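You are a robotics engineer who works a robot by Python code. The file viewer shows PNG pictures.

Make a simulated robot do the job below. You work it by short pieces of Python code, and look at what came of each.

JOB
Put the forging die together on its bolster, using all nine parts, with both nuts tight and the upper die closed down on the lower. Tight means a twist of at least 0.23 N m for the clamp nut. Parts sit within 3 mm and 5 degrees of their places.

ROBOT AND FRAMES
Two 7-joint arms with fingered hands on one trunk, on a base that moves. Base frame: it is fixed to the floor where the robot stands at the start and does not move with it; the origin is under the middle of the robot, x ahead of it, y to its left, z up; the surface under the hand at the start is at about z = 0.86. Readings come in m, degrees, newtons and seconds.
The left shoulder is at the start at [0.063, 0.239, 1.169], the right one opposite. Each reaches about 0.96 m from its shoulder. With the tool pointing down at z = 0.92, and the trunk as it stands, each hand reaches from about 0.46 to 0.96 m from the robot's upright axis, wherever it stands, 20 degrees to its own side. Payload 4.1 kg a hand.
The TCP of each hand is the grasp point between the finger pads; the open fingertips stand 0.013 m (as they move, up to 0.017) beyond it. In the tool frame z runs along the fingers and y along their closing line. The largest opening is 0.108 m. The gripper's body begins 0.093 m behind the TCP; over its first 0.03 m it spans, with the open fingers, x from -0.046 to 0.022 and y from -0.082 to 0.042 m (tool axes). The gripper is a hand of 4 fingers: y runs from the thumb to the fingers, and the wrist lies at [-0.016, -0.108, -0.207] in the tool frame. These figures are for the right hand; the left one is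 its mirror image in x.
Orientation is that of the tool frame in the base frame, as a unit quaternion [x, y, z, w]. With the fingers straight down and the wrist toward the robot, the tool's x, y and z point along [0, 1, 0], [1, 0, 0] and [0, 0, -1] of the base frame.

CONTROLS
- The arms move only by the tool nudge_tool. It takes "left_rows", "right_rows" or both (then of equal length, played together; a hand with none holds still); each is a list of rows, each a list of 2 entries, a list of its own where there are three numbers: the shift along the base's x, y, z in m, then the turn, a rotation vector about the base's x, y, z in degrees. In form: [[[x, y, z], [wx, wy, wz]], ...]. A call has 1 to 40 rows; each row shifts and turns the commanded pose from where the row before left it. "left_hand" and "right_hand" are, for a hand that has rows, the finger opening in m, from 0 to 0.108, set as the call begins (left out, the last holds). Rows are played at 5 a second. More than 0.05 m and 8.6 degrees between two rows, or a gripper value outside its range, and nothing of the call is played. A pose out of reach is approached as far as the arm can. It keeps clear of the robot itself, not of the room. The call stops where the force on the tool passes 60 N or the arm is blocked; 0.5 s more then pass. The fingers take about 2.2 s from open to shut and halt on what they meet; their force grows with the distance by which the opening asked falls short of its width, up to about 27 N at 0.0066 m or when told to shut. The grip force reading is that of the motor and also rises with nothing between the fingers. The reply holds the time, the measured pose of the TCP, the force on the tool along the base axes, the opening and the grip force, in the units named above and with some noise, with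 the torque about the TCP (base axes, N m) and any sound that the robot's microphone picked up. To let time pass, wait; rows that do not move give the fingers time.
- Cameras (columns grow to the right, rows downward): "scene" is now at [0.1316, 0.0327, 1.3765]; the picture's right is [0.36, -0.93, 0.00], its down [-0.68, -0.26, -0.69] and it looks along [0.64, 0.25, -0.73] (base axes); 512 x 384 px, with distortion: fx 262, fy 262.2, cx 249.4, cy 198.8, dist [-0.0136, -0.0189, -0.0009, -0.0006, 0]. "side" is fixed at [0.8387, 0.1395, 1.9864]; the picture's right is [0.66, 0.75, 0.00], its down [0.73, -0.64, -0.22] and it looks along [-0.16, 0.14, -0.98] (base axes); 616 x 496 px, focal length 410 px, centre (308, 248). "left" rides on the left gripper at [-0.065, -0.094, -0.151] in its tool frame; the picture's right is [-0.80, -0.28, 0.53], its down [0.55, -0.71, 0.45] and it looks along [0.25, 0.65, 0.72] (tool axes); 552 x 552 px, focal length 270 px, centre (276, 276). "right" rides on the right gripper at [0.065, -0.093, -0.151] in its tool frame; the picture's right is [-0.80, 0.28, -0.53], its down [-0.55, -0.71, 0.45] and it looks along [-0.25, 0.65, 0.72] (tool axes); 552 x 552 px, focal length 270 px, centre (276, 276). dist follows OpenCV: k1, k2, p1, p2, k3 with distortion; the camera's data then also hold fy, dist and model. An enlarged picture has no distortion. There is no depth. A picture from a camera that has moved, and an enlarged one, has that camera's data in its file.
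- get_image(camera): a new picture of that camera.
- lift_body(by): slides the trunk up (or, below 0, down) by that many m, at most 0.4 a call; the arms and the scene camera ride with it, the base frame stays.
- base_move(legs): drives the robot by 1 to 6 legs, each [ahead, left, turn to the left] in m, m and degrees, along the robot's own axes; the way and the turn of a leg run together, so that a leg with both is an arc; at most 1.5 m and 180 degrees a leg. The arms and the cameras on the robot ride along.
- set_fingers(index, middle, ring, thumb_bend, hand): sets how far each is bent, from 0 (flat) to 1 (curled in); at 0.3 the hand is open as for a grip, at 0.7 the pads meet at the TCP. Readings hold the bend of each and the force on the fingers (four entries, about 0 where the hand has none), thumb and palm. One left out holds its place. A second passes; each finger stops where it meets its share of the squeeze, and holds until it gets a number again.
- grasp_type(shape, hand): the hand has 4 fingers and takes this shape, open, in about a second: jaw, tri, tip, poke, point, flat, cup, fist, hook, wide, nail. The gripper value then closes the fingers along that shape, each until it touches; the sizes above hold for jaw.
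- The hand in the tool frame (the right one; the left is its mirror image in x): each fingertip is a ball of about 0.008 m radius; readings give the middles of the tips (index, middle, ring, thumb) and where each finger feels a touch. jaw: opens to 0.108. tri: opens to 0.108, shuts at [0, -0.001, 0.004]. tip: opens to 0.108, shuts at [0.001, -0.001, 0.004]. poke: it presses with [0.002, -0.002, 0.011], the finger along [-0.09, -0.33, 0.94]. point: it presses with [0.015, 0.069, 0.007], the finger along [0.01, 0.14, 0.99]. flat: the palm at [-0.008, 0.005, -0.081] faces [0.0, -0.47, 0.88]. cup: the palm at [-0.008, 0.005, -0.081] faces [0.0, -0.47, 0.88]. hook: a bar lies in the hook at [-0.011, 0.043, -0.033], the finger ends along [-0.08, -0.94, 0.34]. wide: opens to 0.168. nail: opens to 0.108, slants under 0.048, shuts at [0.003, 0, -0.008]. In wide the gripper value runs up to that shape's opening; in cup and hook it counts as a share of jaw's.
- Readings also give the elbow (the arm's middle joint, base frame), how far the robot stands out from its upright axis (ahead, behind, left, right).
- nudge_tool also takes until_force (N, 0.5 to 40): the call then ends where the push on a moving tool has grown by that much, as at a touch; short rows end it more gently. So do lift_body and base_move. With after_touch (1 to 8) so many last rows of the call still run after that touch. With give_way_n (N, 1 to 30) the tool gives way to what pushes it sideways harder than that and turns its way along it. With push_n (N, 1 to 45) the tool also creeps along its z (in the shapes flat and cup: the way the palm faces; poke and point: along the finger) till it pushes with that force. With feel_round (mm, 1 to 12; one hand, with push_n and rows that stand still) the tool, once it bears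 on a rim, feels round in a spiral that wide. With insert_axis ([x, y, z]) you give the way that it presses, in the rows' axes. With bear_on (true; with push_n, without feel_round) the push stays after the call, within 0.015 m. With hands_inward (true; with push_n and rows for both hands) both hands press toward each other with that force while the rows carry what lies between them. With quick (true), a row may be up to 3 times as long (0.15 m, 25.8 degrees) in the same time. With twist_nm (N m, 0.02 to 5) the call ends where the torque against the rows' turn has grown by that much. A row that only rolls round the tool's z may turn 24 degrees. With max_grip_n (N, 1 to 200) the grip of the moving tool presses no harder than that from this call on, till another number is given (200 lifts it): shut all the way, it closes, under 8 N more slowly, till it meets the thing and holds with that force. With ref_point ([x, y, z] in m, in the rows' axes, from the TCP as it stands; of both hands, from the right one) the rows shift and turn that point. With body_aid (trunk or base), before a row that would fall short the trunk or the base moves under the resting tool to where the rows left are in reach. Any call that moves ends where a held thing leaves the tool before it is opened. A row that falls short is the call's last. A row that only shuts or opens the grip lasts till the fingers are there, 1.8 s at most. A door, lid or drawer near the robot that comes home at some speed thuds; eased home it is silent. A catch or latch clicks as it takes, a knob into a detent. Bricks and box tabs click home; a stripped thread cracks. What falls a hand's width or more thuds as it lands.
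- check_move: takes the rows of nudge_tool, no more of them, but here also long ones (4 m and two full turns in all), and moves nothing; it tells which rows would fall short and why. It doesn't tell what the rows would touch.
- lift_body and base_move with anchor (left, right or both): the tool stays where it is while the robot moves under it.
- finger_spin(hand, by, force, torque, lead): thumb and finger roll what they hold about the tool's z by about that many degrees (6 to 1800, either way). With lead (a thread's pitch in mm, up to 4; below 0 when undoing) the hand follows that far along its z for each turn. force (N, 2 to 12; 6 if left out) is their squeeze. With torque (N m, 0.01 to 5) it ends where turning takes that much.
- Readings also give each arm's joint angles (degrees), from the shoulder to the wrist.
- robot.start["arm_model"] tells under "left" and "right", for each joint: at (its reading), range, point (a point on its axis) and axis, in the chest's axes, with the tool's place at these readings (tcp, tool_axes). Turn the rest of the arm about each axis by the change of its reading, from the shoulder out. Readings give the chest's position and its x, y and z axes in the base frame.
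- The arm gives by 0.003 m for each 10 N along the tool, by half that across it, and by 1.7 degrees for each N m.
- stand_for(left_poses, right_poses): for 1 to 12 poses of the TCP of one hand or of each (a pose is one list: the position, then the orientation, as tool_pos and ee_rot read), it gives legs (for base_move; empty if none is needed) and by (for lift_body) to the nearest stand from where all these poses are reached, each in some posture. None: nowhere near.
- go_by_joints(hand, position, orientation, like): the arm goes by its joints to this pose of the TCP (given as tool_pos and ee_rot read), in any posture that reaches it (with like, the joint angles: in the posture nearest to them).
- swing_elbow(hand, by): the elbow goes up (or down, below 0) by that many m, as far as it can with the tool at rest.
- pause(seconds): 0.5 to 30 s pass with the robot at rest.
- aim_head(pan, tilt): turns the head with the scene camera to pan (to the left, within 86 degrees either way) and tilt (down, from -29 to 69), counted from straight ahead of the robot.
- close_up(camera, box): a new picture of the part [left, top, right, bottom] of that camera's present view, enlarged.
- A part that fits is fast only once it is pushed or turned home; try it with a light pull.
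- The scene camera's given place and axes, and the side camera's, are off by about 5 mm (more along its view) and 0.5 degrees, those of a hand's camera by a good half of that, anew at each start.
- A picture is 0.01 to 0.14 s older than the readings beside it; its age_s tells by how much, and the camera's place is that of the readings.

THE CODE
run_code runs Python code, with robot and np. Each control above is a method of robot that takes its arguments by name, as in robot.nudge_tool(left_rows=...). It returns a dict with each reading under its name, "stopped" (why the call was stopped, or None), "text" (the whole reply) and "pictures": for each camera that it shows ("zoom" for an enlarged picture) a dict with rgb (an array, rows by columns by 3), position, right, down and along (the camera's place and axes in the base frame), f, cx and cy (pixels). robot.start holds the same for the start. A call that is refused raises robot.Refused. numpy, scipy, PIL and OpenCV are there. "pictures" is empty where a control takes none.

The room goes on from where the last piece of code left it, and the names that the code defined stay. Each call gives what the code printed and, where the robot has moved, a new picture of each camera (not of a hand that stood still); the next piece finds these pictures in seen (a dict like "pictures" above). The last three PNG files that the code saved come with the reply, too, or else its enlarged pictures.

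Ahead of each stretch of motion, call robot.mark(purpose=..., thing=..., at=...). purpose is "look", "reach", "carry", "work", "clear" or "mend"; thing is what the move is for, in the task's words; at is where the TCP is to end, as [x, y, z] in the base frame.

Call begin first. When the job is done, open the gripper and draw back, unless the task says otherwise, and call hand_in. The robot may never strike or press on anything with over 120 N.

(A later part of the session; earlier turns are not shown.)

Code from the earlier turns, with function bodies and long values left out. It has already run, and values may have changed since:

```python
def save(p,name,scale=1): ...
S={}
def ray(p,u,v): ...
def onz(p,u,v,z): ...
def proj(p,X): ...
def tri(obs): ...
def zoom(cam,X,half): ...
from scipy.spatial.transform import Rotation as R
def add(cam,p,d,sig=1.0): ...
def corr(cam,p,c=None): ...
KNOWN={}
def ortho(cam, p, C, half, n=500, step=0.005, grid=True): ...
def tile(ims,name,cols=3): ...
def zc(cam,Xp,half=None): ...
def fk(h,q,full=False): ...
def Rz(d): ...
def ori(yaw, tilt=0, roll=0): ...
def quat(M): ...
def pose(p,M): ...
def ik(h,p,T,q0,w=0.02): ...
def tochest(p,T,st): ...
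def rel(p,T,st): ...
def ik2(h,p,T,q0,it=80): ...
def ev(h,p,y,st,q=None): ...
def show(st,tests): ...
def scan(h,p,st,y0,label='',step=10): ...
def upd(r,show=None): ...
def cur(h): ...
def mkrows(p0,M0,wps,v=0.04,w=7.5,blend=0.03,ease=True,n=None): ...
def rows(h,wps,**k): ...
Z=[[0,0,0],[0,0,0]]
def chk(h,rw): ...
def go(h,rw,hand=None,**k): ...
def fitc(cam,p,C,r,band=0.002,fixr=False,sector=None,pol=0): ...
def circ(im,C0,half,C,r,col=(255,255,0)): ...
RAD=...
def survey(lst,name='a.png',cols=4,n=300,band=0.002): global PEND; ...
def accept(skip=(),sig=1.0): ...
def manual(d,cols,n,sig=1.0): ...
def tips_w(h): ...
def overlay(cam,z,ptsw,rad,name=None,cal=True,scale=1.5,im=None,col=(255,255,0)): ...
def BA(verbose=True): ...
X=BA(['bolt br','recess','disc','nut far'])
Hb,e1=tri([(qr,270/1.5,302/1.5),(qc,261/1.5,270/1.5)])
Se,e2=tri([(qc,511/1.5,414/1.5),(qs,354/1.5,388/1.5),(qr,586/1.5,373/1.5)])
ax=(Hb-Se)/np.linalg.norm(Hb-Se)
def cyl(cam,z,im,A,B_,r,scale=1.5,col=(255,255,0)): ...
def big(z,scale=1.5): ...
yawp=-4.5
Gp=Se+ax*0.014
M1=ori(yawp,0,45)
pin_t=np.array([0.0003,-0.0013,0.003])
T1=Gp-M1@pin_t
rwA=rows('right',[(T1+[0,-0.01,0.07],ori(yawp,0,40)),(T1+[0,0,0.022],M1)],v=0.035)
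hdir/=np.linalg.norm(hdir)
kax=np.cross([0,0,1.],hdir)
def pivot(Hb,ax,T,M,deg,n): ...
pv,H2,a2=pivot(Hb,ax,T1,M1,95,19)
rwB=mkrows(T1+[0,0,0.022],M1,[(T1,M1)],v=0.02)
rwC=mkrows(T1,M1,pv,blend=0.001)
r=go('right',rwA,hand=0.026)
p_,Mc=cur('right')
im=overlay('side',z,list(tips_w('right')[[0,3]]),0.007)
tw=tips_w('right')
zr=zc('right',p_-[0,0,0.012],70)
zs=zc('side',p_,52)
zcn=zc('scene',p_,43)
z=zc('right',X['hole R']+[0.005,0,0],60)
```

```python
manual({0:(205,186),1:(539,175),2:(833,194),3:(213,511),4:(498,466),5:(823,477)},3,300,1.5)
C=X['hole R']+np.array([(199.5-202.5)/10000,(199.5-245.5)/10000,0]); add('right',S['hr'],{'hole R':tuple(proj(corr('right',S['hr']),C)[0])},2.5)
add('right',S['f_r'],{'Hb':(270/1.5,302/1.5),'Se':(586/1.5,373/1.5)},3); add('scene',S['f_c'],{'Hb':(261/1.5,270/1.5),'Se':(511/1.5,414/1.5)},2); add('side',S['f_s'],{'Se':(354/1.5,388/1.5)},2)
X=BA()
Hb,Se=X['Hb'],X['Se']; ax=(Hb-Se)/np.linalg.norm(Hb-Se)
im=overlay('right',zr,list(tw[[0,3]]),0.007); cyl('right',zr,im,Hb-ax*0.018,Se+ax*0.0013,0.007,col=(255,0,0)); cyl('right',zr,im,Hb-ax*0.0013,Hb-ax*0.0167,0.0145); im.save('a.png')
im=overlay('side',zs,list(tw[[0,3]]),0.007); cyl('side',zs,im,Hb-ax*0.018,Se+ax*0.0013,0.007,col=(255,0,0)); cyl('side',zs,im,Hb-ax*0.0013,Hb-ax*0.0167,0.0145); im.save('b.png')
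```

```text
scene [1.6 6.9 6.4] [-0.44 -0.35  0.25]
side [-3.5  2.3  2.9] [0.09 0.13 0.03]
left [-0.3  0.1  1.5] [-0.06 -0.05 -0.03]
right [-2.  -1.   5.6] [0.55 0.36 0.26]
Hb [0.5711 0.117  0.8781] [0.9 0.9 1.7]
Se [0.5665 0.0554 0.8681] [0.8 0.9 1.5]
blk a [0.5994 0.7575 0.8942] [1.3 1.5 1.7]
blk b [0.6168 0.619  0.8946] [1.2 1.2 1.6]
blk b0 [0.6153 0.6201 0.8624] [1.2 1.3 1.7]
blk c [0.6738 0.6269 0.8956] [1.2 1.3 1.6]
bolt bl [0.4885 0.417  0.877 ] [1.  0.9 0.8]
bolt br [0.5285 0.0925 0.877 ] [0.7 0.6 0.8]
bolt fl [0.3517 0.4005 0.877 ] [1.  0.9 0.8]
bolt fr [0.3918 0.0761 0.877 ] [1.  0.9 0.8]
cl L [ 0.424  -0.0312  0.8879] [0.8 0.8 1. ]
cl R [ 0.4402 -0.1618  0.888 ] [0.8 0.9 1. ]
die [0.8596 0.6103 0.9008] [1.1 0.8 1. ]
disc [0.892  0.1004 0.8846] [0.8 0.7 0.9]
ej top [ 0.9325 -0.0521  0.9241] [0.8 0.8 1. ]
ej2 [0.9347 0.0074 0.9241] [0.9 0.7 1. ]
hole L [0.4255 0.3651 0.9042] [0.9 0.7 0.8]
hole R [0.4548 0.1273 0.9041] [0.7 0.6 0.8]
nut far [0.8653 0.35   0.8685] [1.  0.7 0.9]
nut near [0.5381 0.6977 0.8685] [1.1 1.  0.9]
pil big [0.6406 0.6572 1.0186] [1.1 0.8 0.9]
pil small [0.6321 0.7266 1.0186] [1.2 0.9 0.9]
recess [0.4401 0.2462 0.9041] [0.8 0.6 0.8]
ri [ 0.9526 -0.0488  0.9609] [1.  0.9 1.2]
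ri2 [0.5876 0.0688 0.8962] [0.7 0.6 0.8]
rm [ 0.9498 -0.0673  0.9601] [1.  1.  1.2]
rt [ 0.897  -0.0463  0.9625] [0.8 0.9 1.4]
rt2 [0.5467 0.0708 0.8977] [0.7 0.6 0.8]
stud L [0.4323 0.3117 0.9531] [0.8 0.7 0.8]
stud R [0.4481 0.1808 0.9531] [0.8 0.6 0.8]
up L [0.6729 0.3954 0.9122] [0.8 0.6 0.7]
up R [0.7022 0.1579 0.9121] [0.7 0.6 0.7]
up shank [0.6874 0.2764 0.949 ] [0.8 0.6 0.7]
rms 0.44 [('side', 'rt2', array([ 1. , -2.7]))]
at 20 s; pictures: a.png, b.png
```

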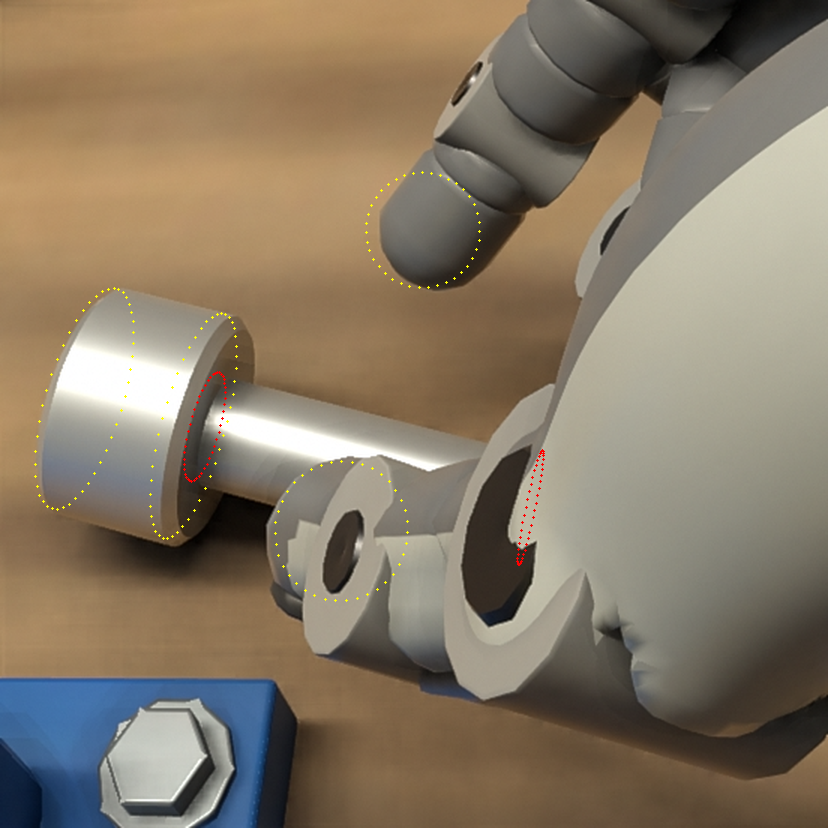

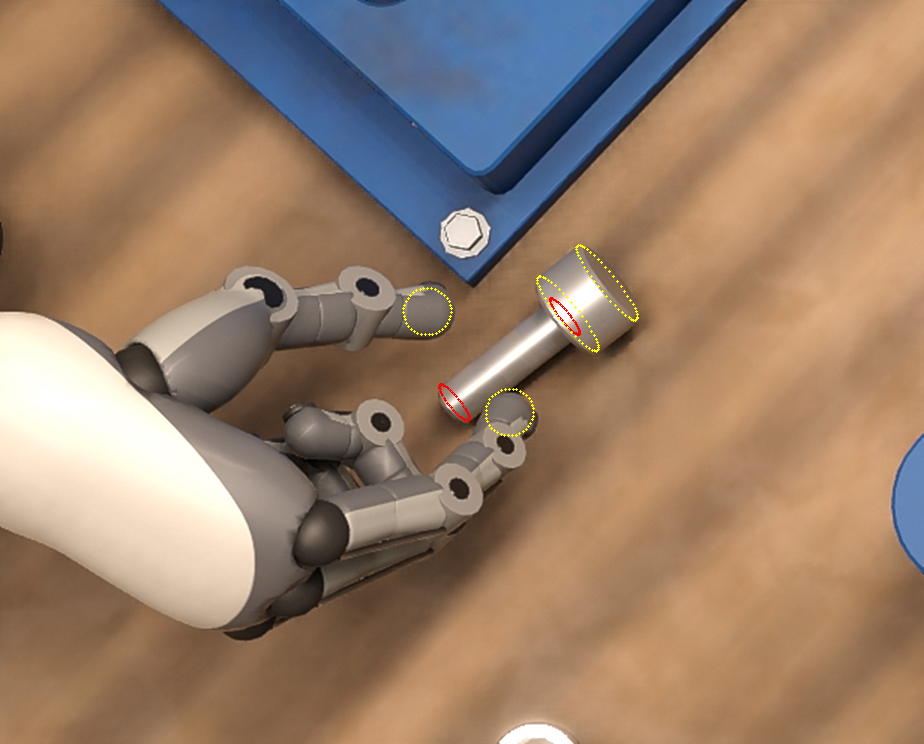

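```python
ZT=0.861
Gp=Se+ax*0.016; pin_t=np.array([0.0,-0.0008,0.003]); T1=Gp-M1@pin_t
robot.mark(purpose='mend',thing='ejector pin',at=T1.tolist())
r=go('right',rows('right',[(T1+[0,0,0.012],M1),(T1,M1)],v=0.008),until_force=2.5)
p_,Mc=cur('right'); print(p_-T1, r['right_finger forces'], tips_w('right'))
if r['stopped'] is None:
    r=go('right',[Z],hand=0.007,max_grip_n=10)
    print({k:v for k,v in r.items() if k.startswith('right')})
    p_,Mc=cur('right'); print([p_+Mc@np.array(t) for t in r['right_touch'] if t],Gp)
z=zc('right',p_,70); im=big(z); cyl('right',z,im,Hb-ax*0.018,Se+ax*0.0013,0.007,col=(255,0,0)); cyl('right',z,im,Hb-ax*0.0013,Hb-ax*0.0167,0.0145); im.save('a.png')
z=zc('side',p_,52); save(z,'c.png',1.5)
```

```text
t 22.1 stop stopped in row 6 (right hand): the force on the tool changed by as much as was asked; the commanded pose now lies on the row's line, as far along as the tool got right pos [0.5676, 0.0702, 0.8747] yaw -4.4 z [ 0.056  0.704 -0.708] F [0.6, 0.2, 1.3] M [0.01, 0.02, 0.0] open 0.0237 grip 0.0 q [32.3, 74.9, -49.4, 133.6, -151.4, 41.0, -68.5]
[-0.0007  0.0013  0.0019] [0.1, 0.0, 0.1, 0.0, 0.0, 0.1] [[0.5877 0.0724 0.8715]
 [0.5607 0.0283 0.9051]
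 [0.5565 0.0093 0.8973]
 [0.5477 0.0729 0.872 ]]
at 22 s; pictures: scene, right, side, a.png, c.png
```

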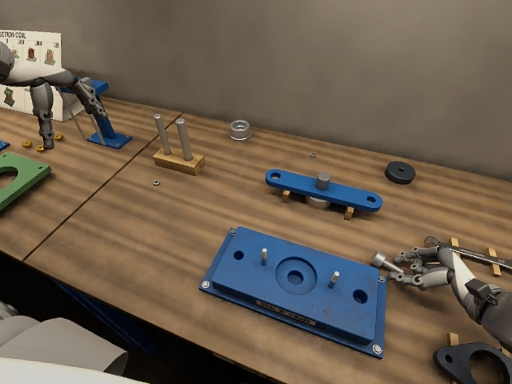

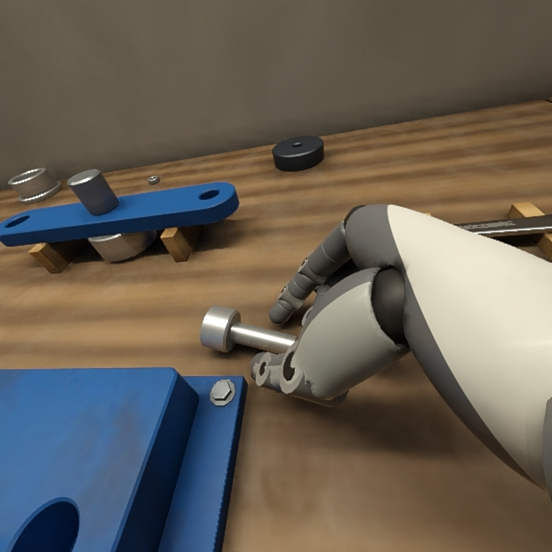

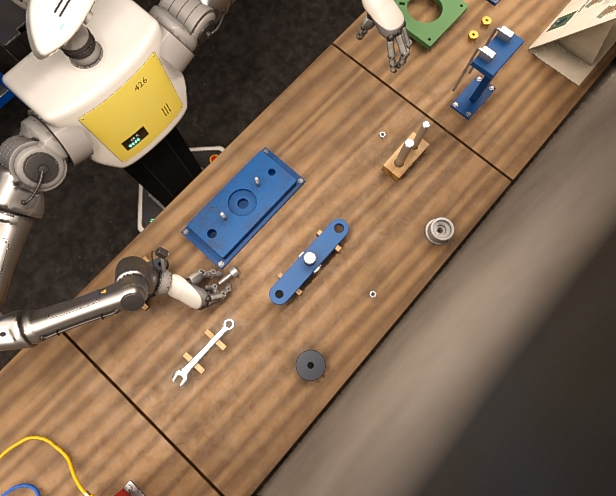

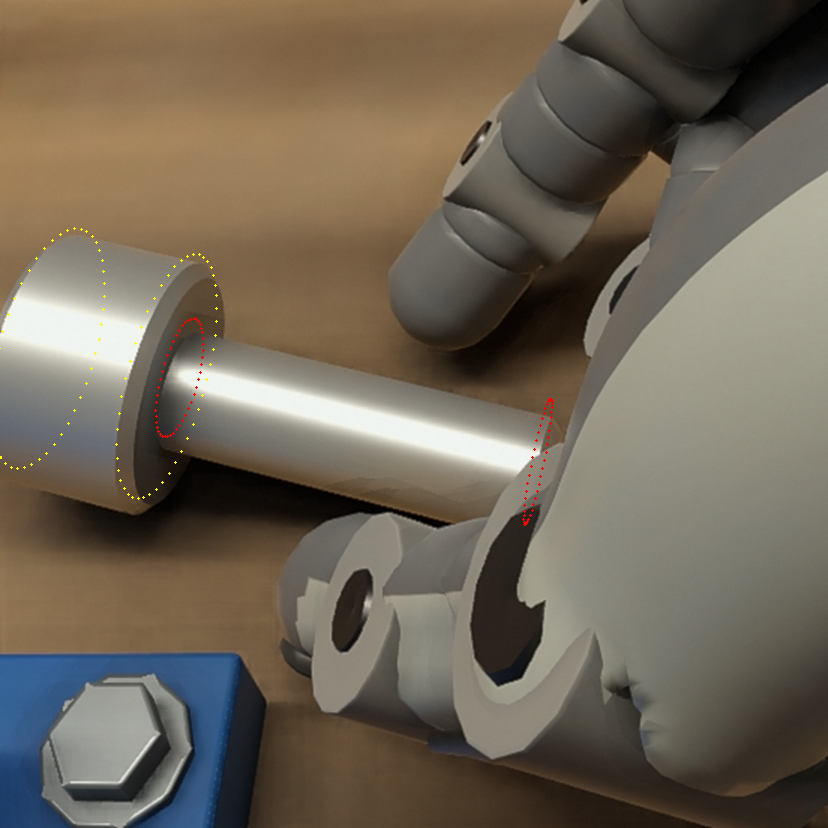

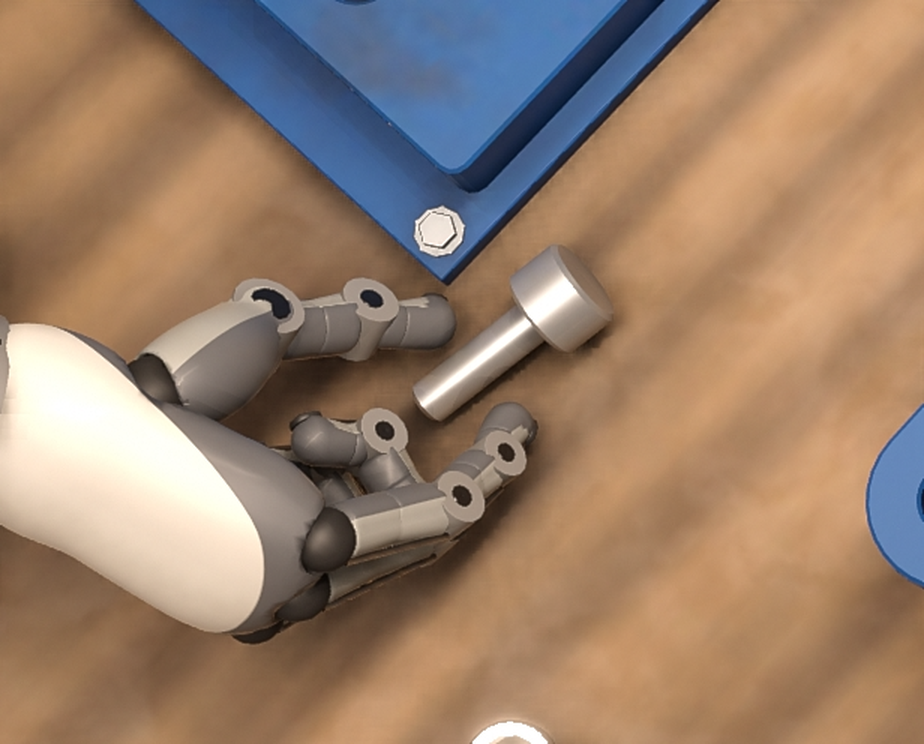

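```python
r=go('right',[[[0,0,-0.0012],[0,0,0]],Z,Z,Z,Z,Z,Z],hand=0.007,max_grip_n=11)
print({k:v for k,v in r.items() if k.startswith('right')})
p_,Mc=cur('right'); print([p_+Mc@np.array(t) for t in r.get('right_touch',[]) if t],Gp)
z=zc('right',p_,70); im=big(z); cyl('right',z,im,Hb-ax*0.018,Se+ax*0.0013,0.007,col=(255,0,0)); cyl('right',z,im,Hb-ax*0.0013,Hb-ax*0.0167,0.0145); im.save('a.png')
z=zc('side',p_,52); save(z,'c.png',1.5)
```

```text
t 23.9 stop None right pos [0.5685, 0.069, 0.8732] yaw -4.6 z [ 0.057  0.704 -0.708] F [-0.9, 1.1, 1.6] M [0.0, 0.02, -0.01] open 0.0091 grip 5.4 q [32.2, 74.8, -49.5, 133.5, -151.6, 41.0, -68.5]
{'right_tool_pos': [0.5685, 0.069, 0.8732], 'right_ee_rot': [0.679, 0.627, 0.281, -0.259], 'right_wrist_force': [-0.9, 1.1, 1.6], 'right_mean force': [-0.64, 0.21, 2.25], 'right_moment': [0.0, 0.02, -0.01], 'right_opening': 0.0091, 'right_grasp_force': 5.4, 'right_shape': 'tip', 'right_bend': [0.67, 0.99, 1.0, 0.66], 'right_finger forces': [5.9, 0.0, 0.0, 0.0, 8.4, 0.0], 'right_fingertips': [[0.0013, 0.0118, 0.0041], [-0.0093, -0.0023, -0.0604], [-0.028, -0.0061, -0.0708], [0.0004, -0.014, 0.0032]], 'right_touch': [[0.0006, 0.0068, 0.0042], None, None, [-0.0016, -0.0094, 0.0057]], 'right_joint angles': [32.2, 74.8, -49.5, 133.5, -151.6, 41.0, -68.5], 'right_elbow': [0.354, -0.3903, 1.0941], "right joints allow a turn about the tool's z of": [360.0, -140.0]}
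[array([0.5756, 0.0718, 0.8707]), array([0.5594, 0.0726, 0.868 ])] [0.5677 0.0711 0.8706]
at 24 s; pictures: scene, right, side, a.png, c.png
```

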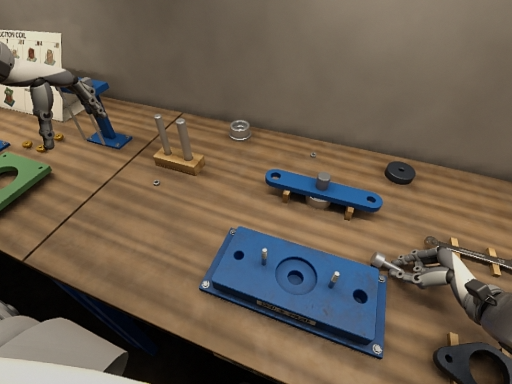

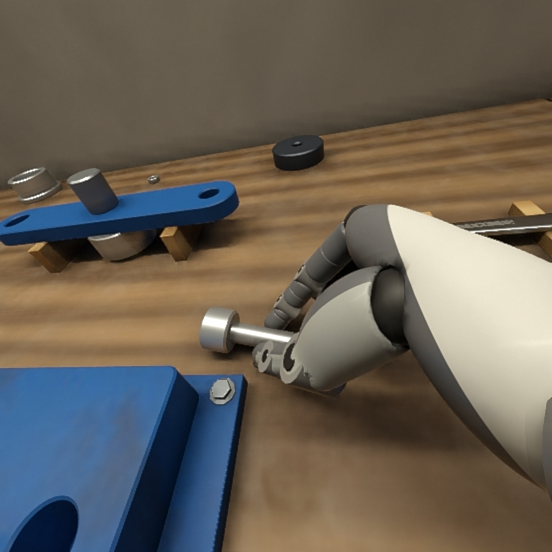

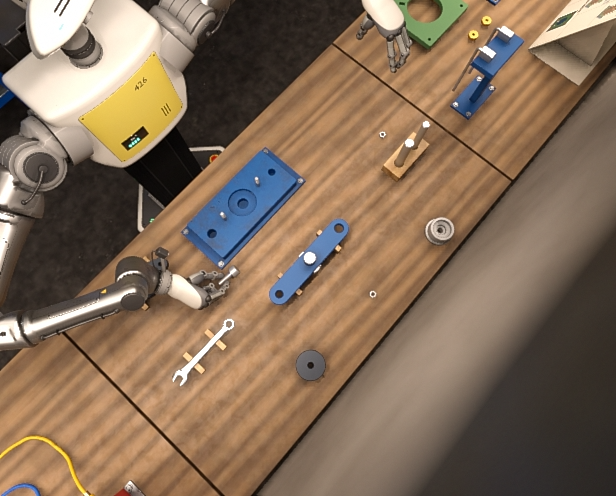

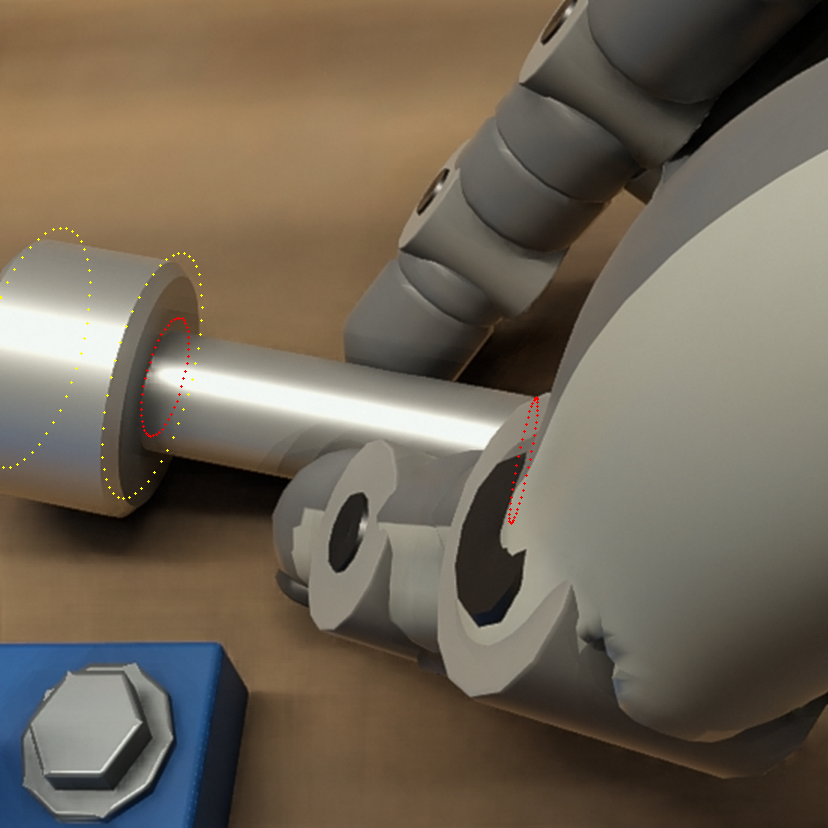

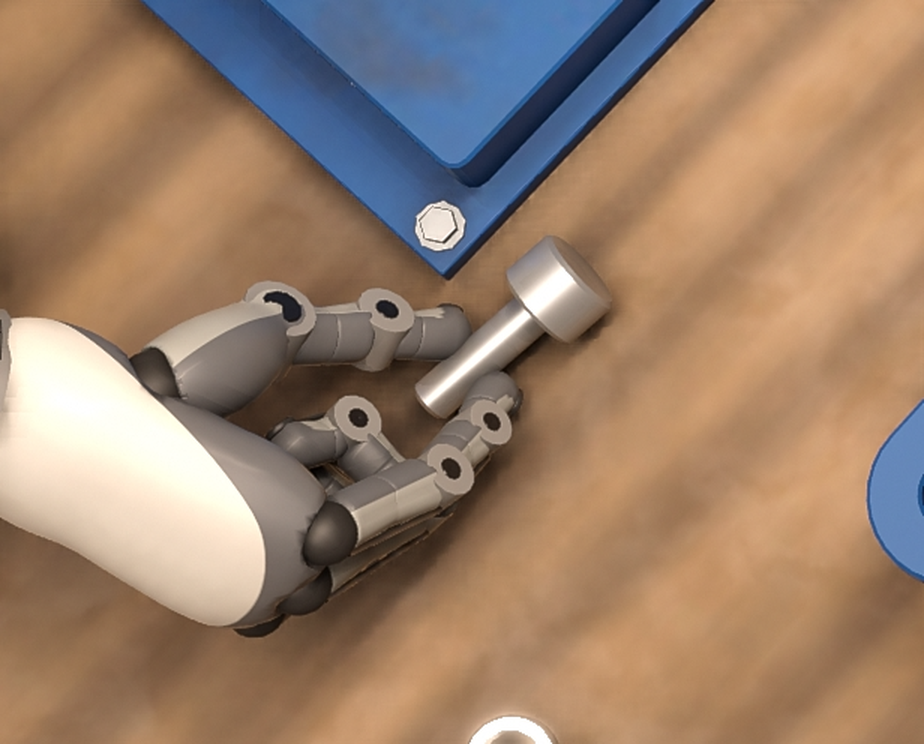

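```python
r=go('right',[[[0,0,0.0008],[0,0,0]],Z,Z],hand=0.0,max_grip_n=11)
print({k:v for k,v in r.items() if k in('right_finger forces','right_fingertips','right_touch')})
if r['stopped'] is None and r['right_finger forces'][0]>3:
    p_,Mc=cur('right')
    pv,H2,a2=pivot(Hb,ax,p_,Mc,48,12)
    r=go('right',mkrows(p_,Mc,pv,blend=0.001,w=5))
    print({k:v for k,v in r.items() if k in('right_finger forces','right_fingertips','right_touch')})
p_,Mc=cur('right')
def showpin(cam,z,H,a):
    im=big(z); cyl(cam,z,im,H-a*0.018,H-a*0.0617,0.007,col=(255,0,0)); cyl(cam,z,im,H-a*0.0013,H-a*0.0167,0.0145); return im
showpin('right',zc('right',p_+a2*0.02,80),H2,a2).save('a.png'); showpin('scene',zc('scene',p_+a2*0.02,43),H2,a2).save('b.png')
```

```text
t 25.0 stop None right pos [0.5685, 0.069, 0.8736] yaw -4.4 z [ 0.056  0.704 -0.708] F [0.1, -1.1, 0.6] M [0.0, 0.01, -0.01] open 0.0074 grip 4.6 q [32.2, 74.8, -49.4, 133.6, -151.6, 41.1, -68.5]
{'right_finger forces': [5.1, 0.1, 0.1, 0.1, 5.6, 0.0], 'right_fingertips': [[0.0009, 0.01, 0.0045], [-0.0088, -0.003, -0.0612], [-0.0272, -0.005, -0.0697], [0.0004, -0.014, 0.0032]], 'right_touch': [[0.0019, 0.0054, 0.0042], None, None, [-0.0009, -0.0079, 0.0038]]}
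t 28.6 stop None right pos [0.5691, 0.093, 0.9042] yaw -4.6 z [-0.006 -0.052 -0.999] F [-0.4, -1.2, 0.3] M [-0.03, 0.02, 0.01] open 0.0089 grip 11.1 q [67.7, 51.3, -64.2, 129.4, -133.3, 102.3, -84.9]
{'right_finger forces': [10.1, 0.0, 0.0, 0.1, 10.4, 0.1], 'right_fingertips': [[0.0006, 0.0108, 0.0039], [-0.0093, -0.0022, -0.064], [-0.0272, -0.0035, -0.0721], [0.0004, -0.014, 0.0032]], 'right_touch': [[0.0015, 0.0057, 0.0039], None, None, [0.0004, -0.0081, 0.0032]]}
at 29 s; pictures: scene, right, side, a.png, b.png
```

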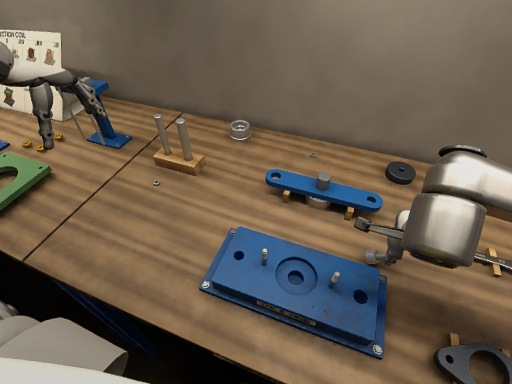

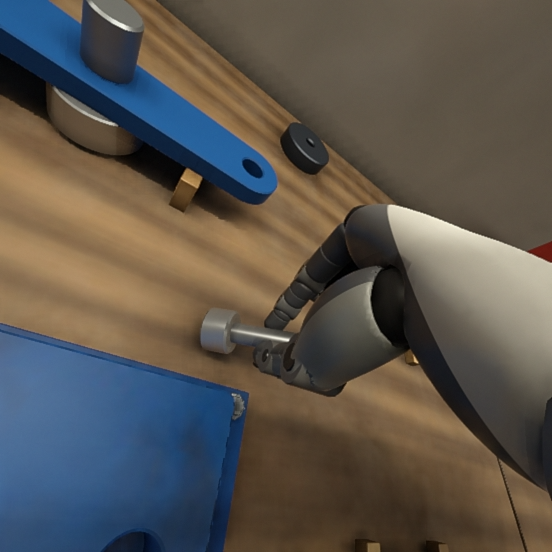

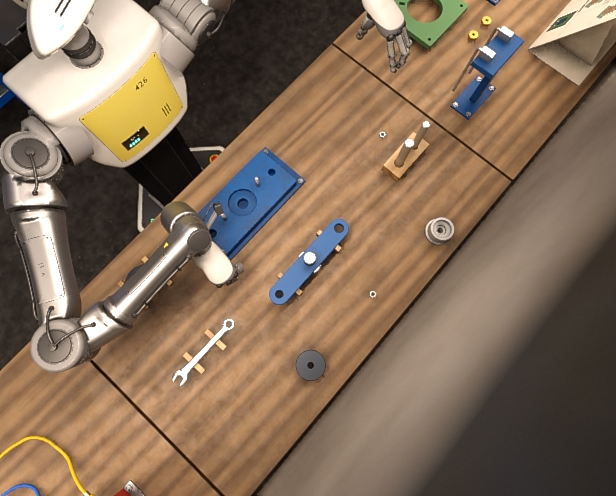

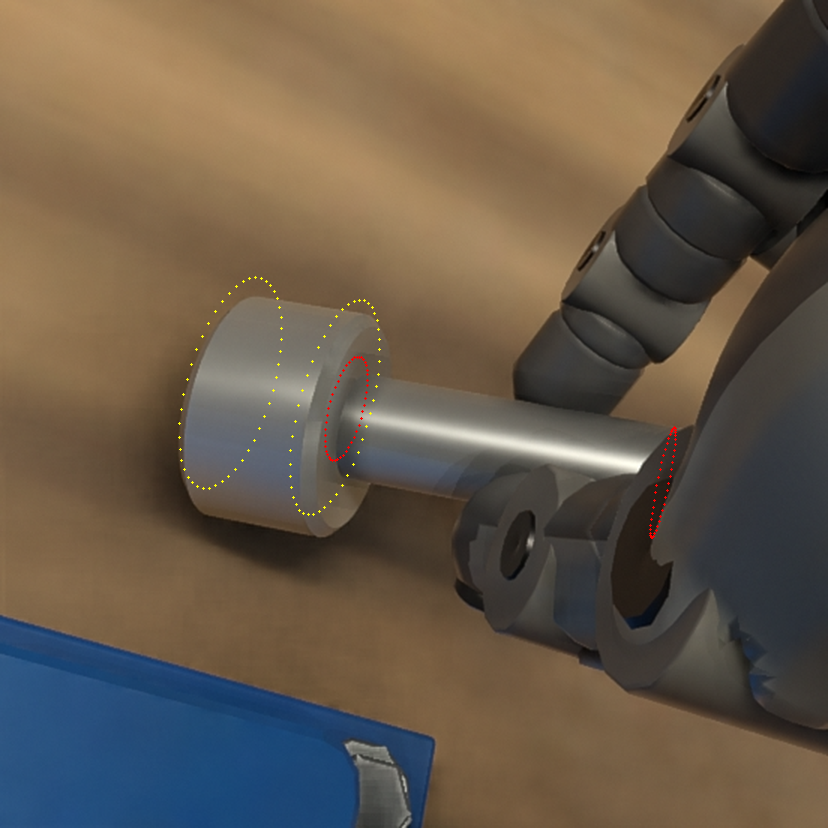

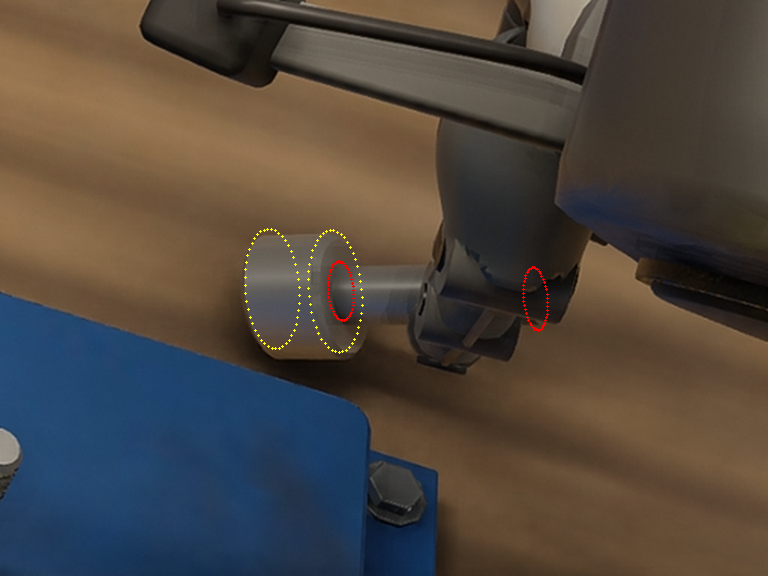

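```python
p_,Mc=cur('right')
pv,H3,a3=pivot(H2,a2,p_,Mc,49,12)
rw=mkrows(p_,Mc,pv,blend=0.001,w=5); c=chk('right',rw)
if 'every row' in c['text']:
    r=go('right',rw)
    print({k:v for k,v in r.items() if k in('right_finger forces','right_fingertips','right_touch')},H3,a3)
p_,Mc=cur('right')
showpin('right',zc('right',p_+a3*0.02,80),H3,a3).save('a.png'); showpin('scene',zc('scene',p_+a3*0.02,43),H3,a3).save('b.png'); showpin('side',zc('side',p_+a3*0.02,52),H3,a3).save('c.png')
```

```text
12 rows: every row is in reach
right fingertips at the last pose, as now bent (base frame): [[0.584, 0.132, 0.906], [0.575, 0.18, 0.956], [0.572, 0.174, 0.975], [0.559, 0.134, 0.908]]
t 31.5 stop None right pos [0.573, 0.1364, 0.9078] yaw -4.3 z [-0.062 -0.784 -0.617] F [-0.1, 0.3, 0.1] M [0.03, -0.02, 0.02] open 0.0089 grip 10.9 q [105.6, 15.7, -110.2, 96.4, -103.2, 106.4, -88.3]
{'right_finger forces': [10.2, 0.0, 0.0, 0.0, 10.1, 0.0], 'right_fingertips': [[0.0011, 0.0101, 0.0041], [-0.0093, -0.0022, -0.064], [-0.0272, -0.0035, -0.0721], [0.0004, -0.014, 0.0032]], 'right_touch': [[0.0008, 0.0061, 0.0039], None, None, [0.0006, -0.0084, 0.003]]} [0.5724 0.1332 0.8616] [-0.0011  0.0399 -0.9992]
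at 32 s; pictures: scene, right, side, a.png, b.png, c.png
```

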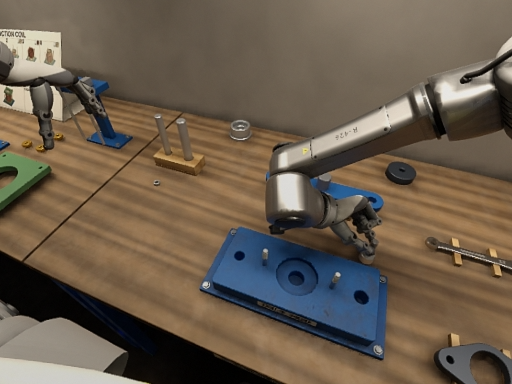

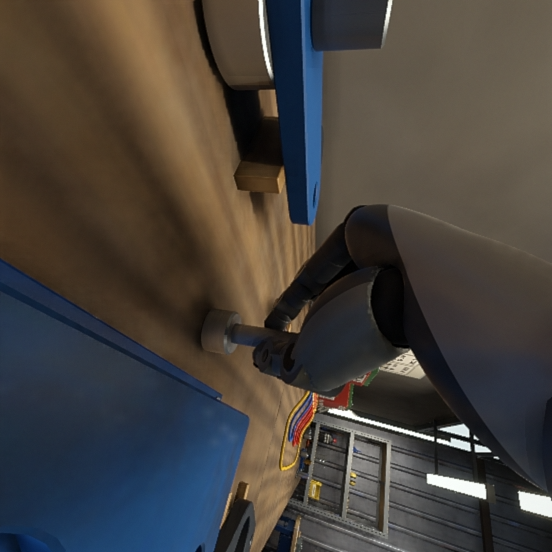

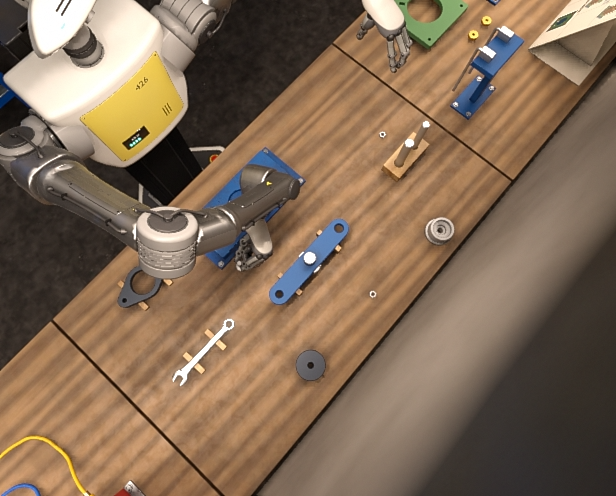

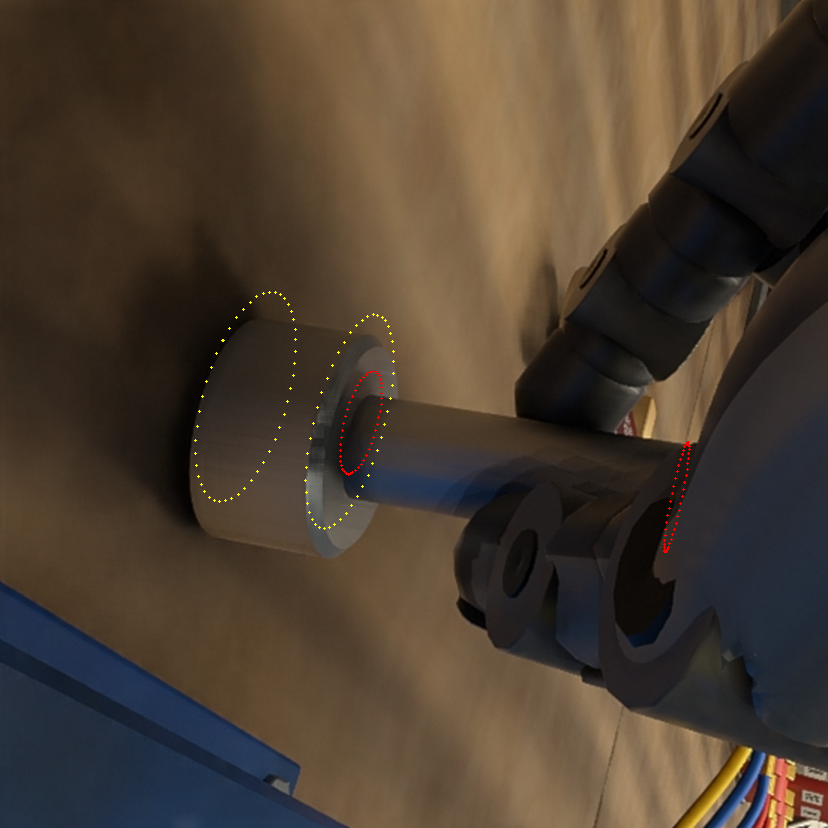

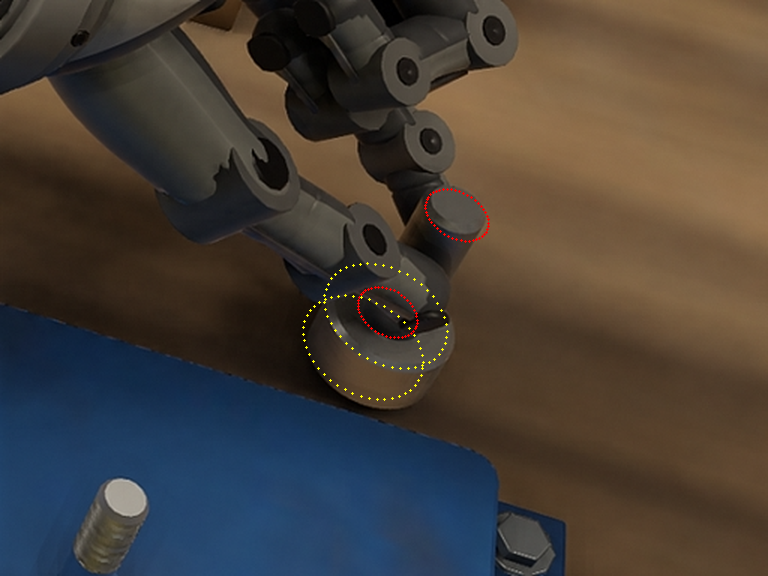

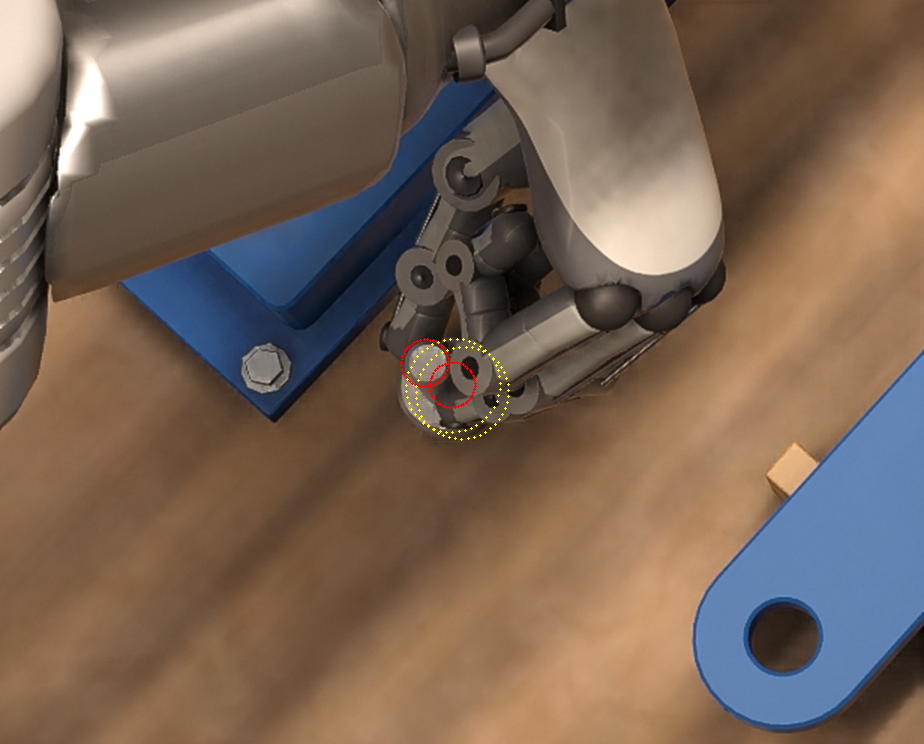

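```python
p_,Mc=cur('right'); M=ori(-8)
Pn=np.array([0.5685,0.1325,0.906]); T=Pn-M@pin_t
robot.mark(purpose='mend',thing='ejector pin',at=T.tolist())
rw=[[[0,0,-0.0004],[0,0,0]],Z,Z,Z]+mkrows(p_-[0,0,.0004],Mc,[(T,M)])
r=go('right',rw,hand=0.034); print(r['right_fingertips'],r['right_finger forces'])
X['ej3']=np.array([0.5685,0.1325,0.9241]); RAD['ej3']=.0055
survey([('right','ej3')],cols=1,n=400)
p_,Mc=cur('right'); H=X['ej3']-[0,0,0.063]
showpin('right',zc('right',p_-[0,0,.01],70),H,np.array([0,0,-1.])).save('b.png'); showpin('scene',zc('scene',p_-[0,0,.02],43),H,np.array([0,0,-1.])).save('c.png')
```

```text
t 35.5 stop None right pos [0.5691, 0.131, 0.9108] yaw -8.2 z [-0.    -0.003 -1.   ] F [-0.3, -0.8, 0.5] M [-0.01, 0.0, 0.02] open 0.0351 grip 0.1 q [105.3, 43.6, -105.6, 125.1, -120.9, 76.9, -53.9]
[[-0.0001, 0.0251, 0.0043], [-0.0084, -0.0042, -0.0508], [-0.0277, -0.0069, -0.0606], [-0.0018, -0.0252, 0.0031]] [0.0, 0.0, 0.0, 0.0, 0.1, 0.0]
0 right ej3 d [ 1.69 -0.59] r 5.42
at 36 s; pictures: scene, right, side, a.png, b.png, c.png
```

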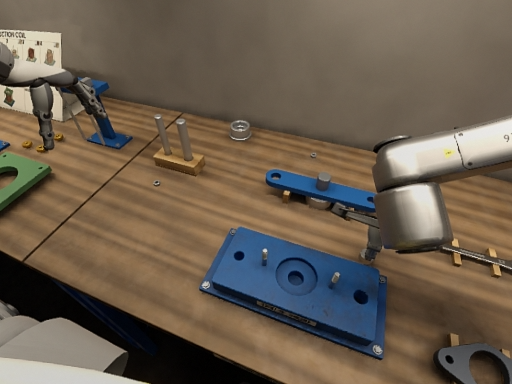

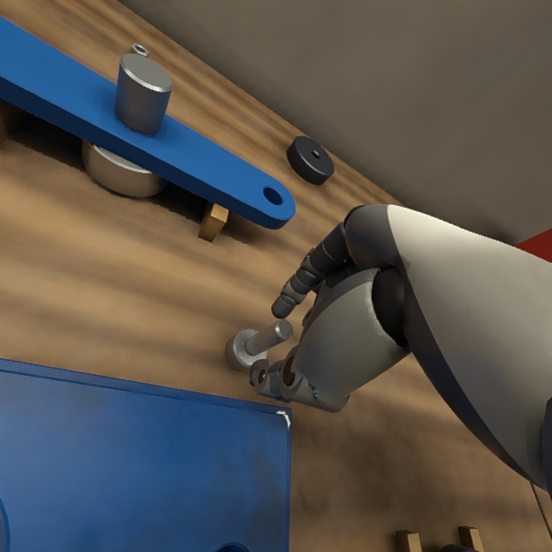

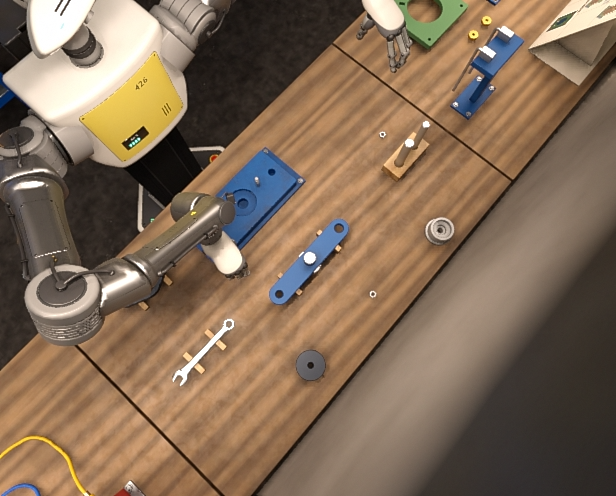

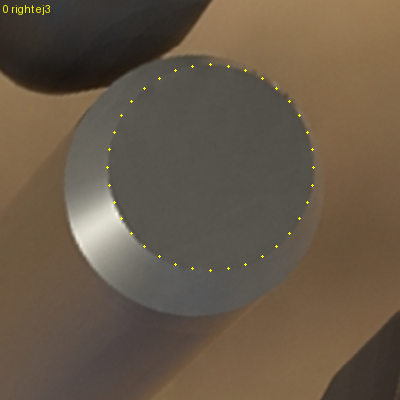

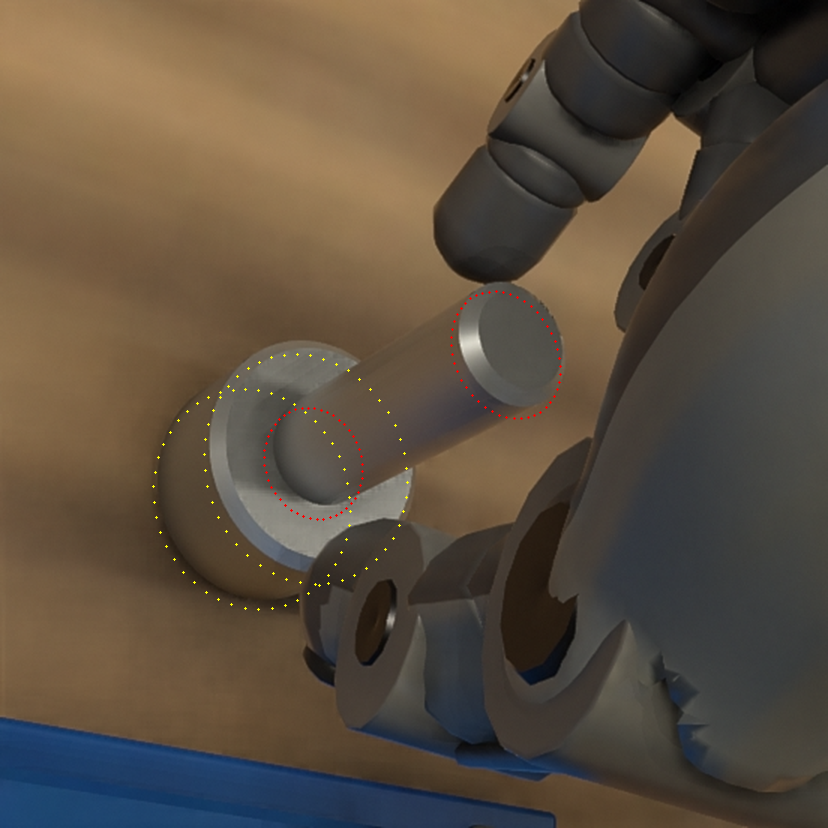

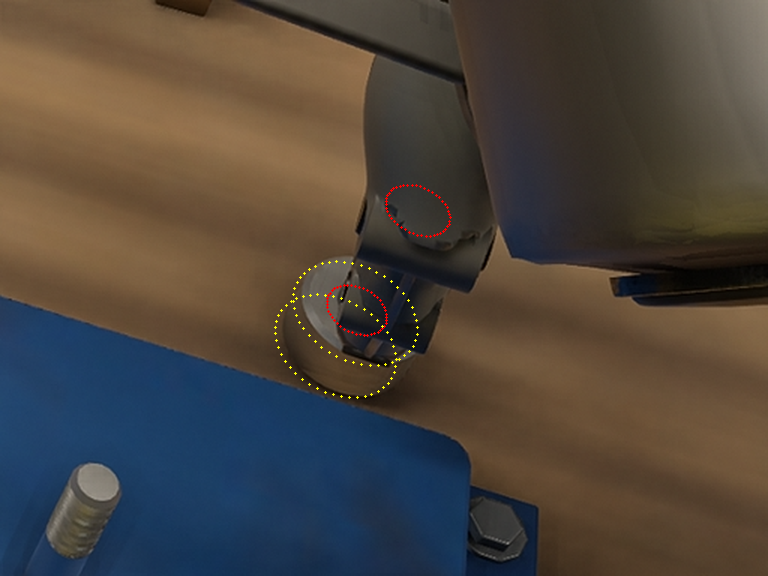

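```python
robot.mark(purpose='reach',thing='ejector pin',at=[0.5714,0.1312,0.9085])
r=go('right',[[[0.002,0.0002,-0.0015],[0,0,0]]]+[Z]*9,hand=0.0,max_grip_n=11)
def fing(r,h): print({k[len(h)+1:]:v for k,v in r.items() if k in(h+'_finger forces',h+'_fingertips',h+'_touch',h+'_mean force')})
fing(r,'right')
X['ej3']=np.array([0.5702,0.1319,0.9241]); H=X['ej3']-[0,0,0.063]; p_,Mc=cur('right')
showpin('right',zc('right',p_-[0,0,.01],70),H,np.array([0,0,-1.])).save('b.png')
```

```text
t 38.0 stop None right pos [0.5719, 0.1308, 0.9093] yaw -8.2 z [ 0.001 -0.004 -1.   ] F [-0.1, -0.6, -0.7] M [0.0, 0.02, 0.02] open 0.011 grip 11.0 q [105.0, 43.6, -105.7, 124.9, -121.1, 76.8, -54.1]
{'mean force': [0.01, 0.14, 0.16], 'finger forces': [10.0, 0.1, 0.0, 0.0, 10.1, 0.0], 'fingertips': [[0.0024, 0.0106, 0.0043], [-0.0097, -0.003, -0.0608], [-0.027, -0.0062, -0.0681], [0.0003, -0.0143, 0.0032]], 'touch': [[0.0007, 0.0063, 0.0036], None, None, [0.0009, -0.0082, 0.003]]}
at 38 s; pictures: scene, right, side, b.png
```

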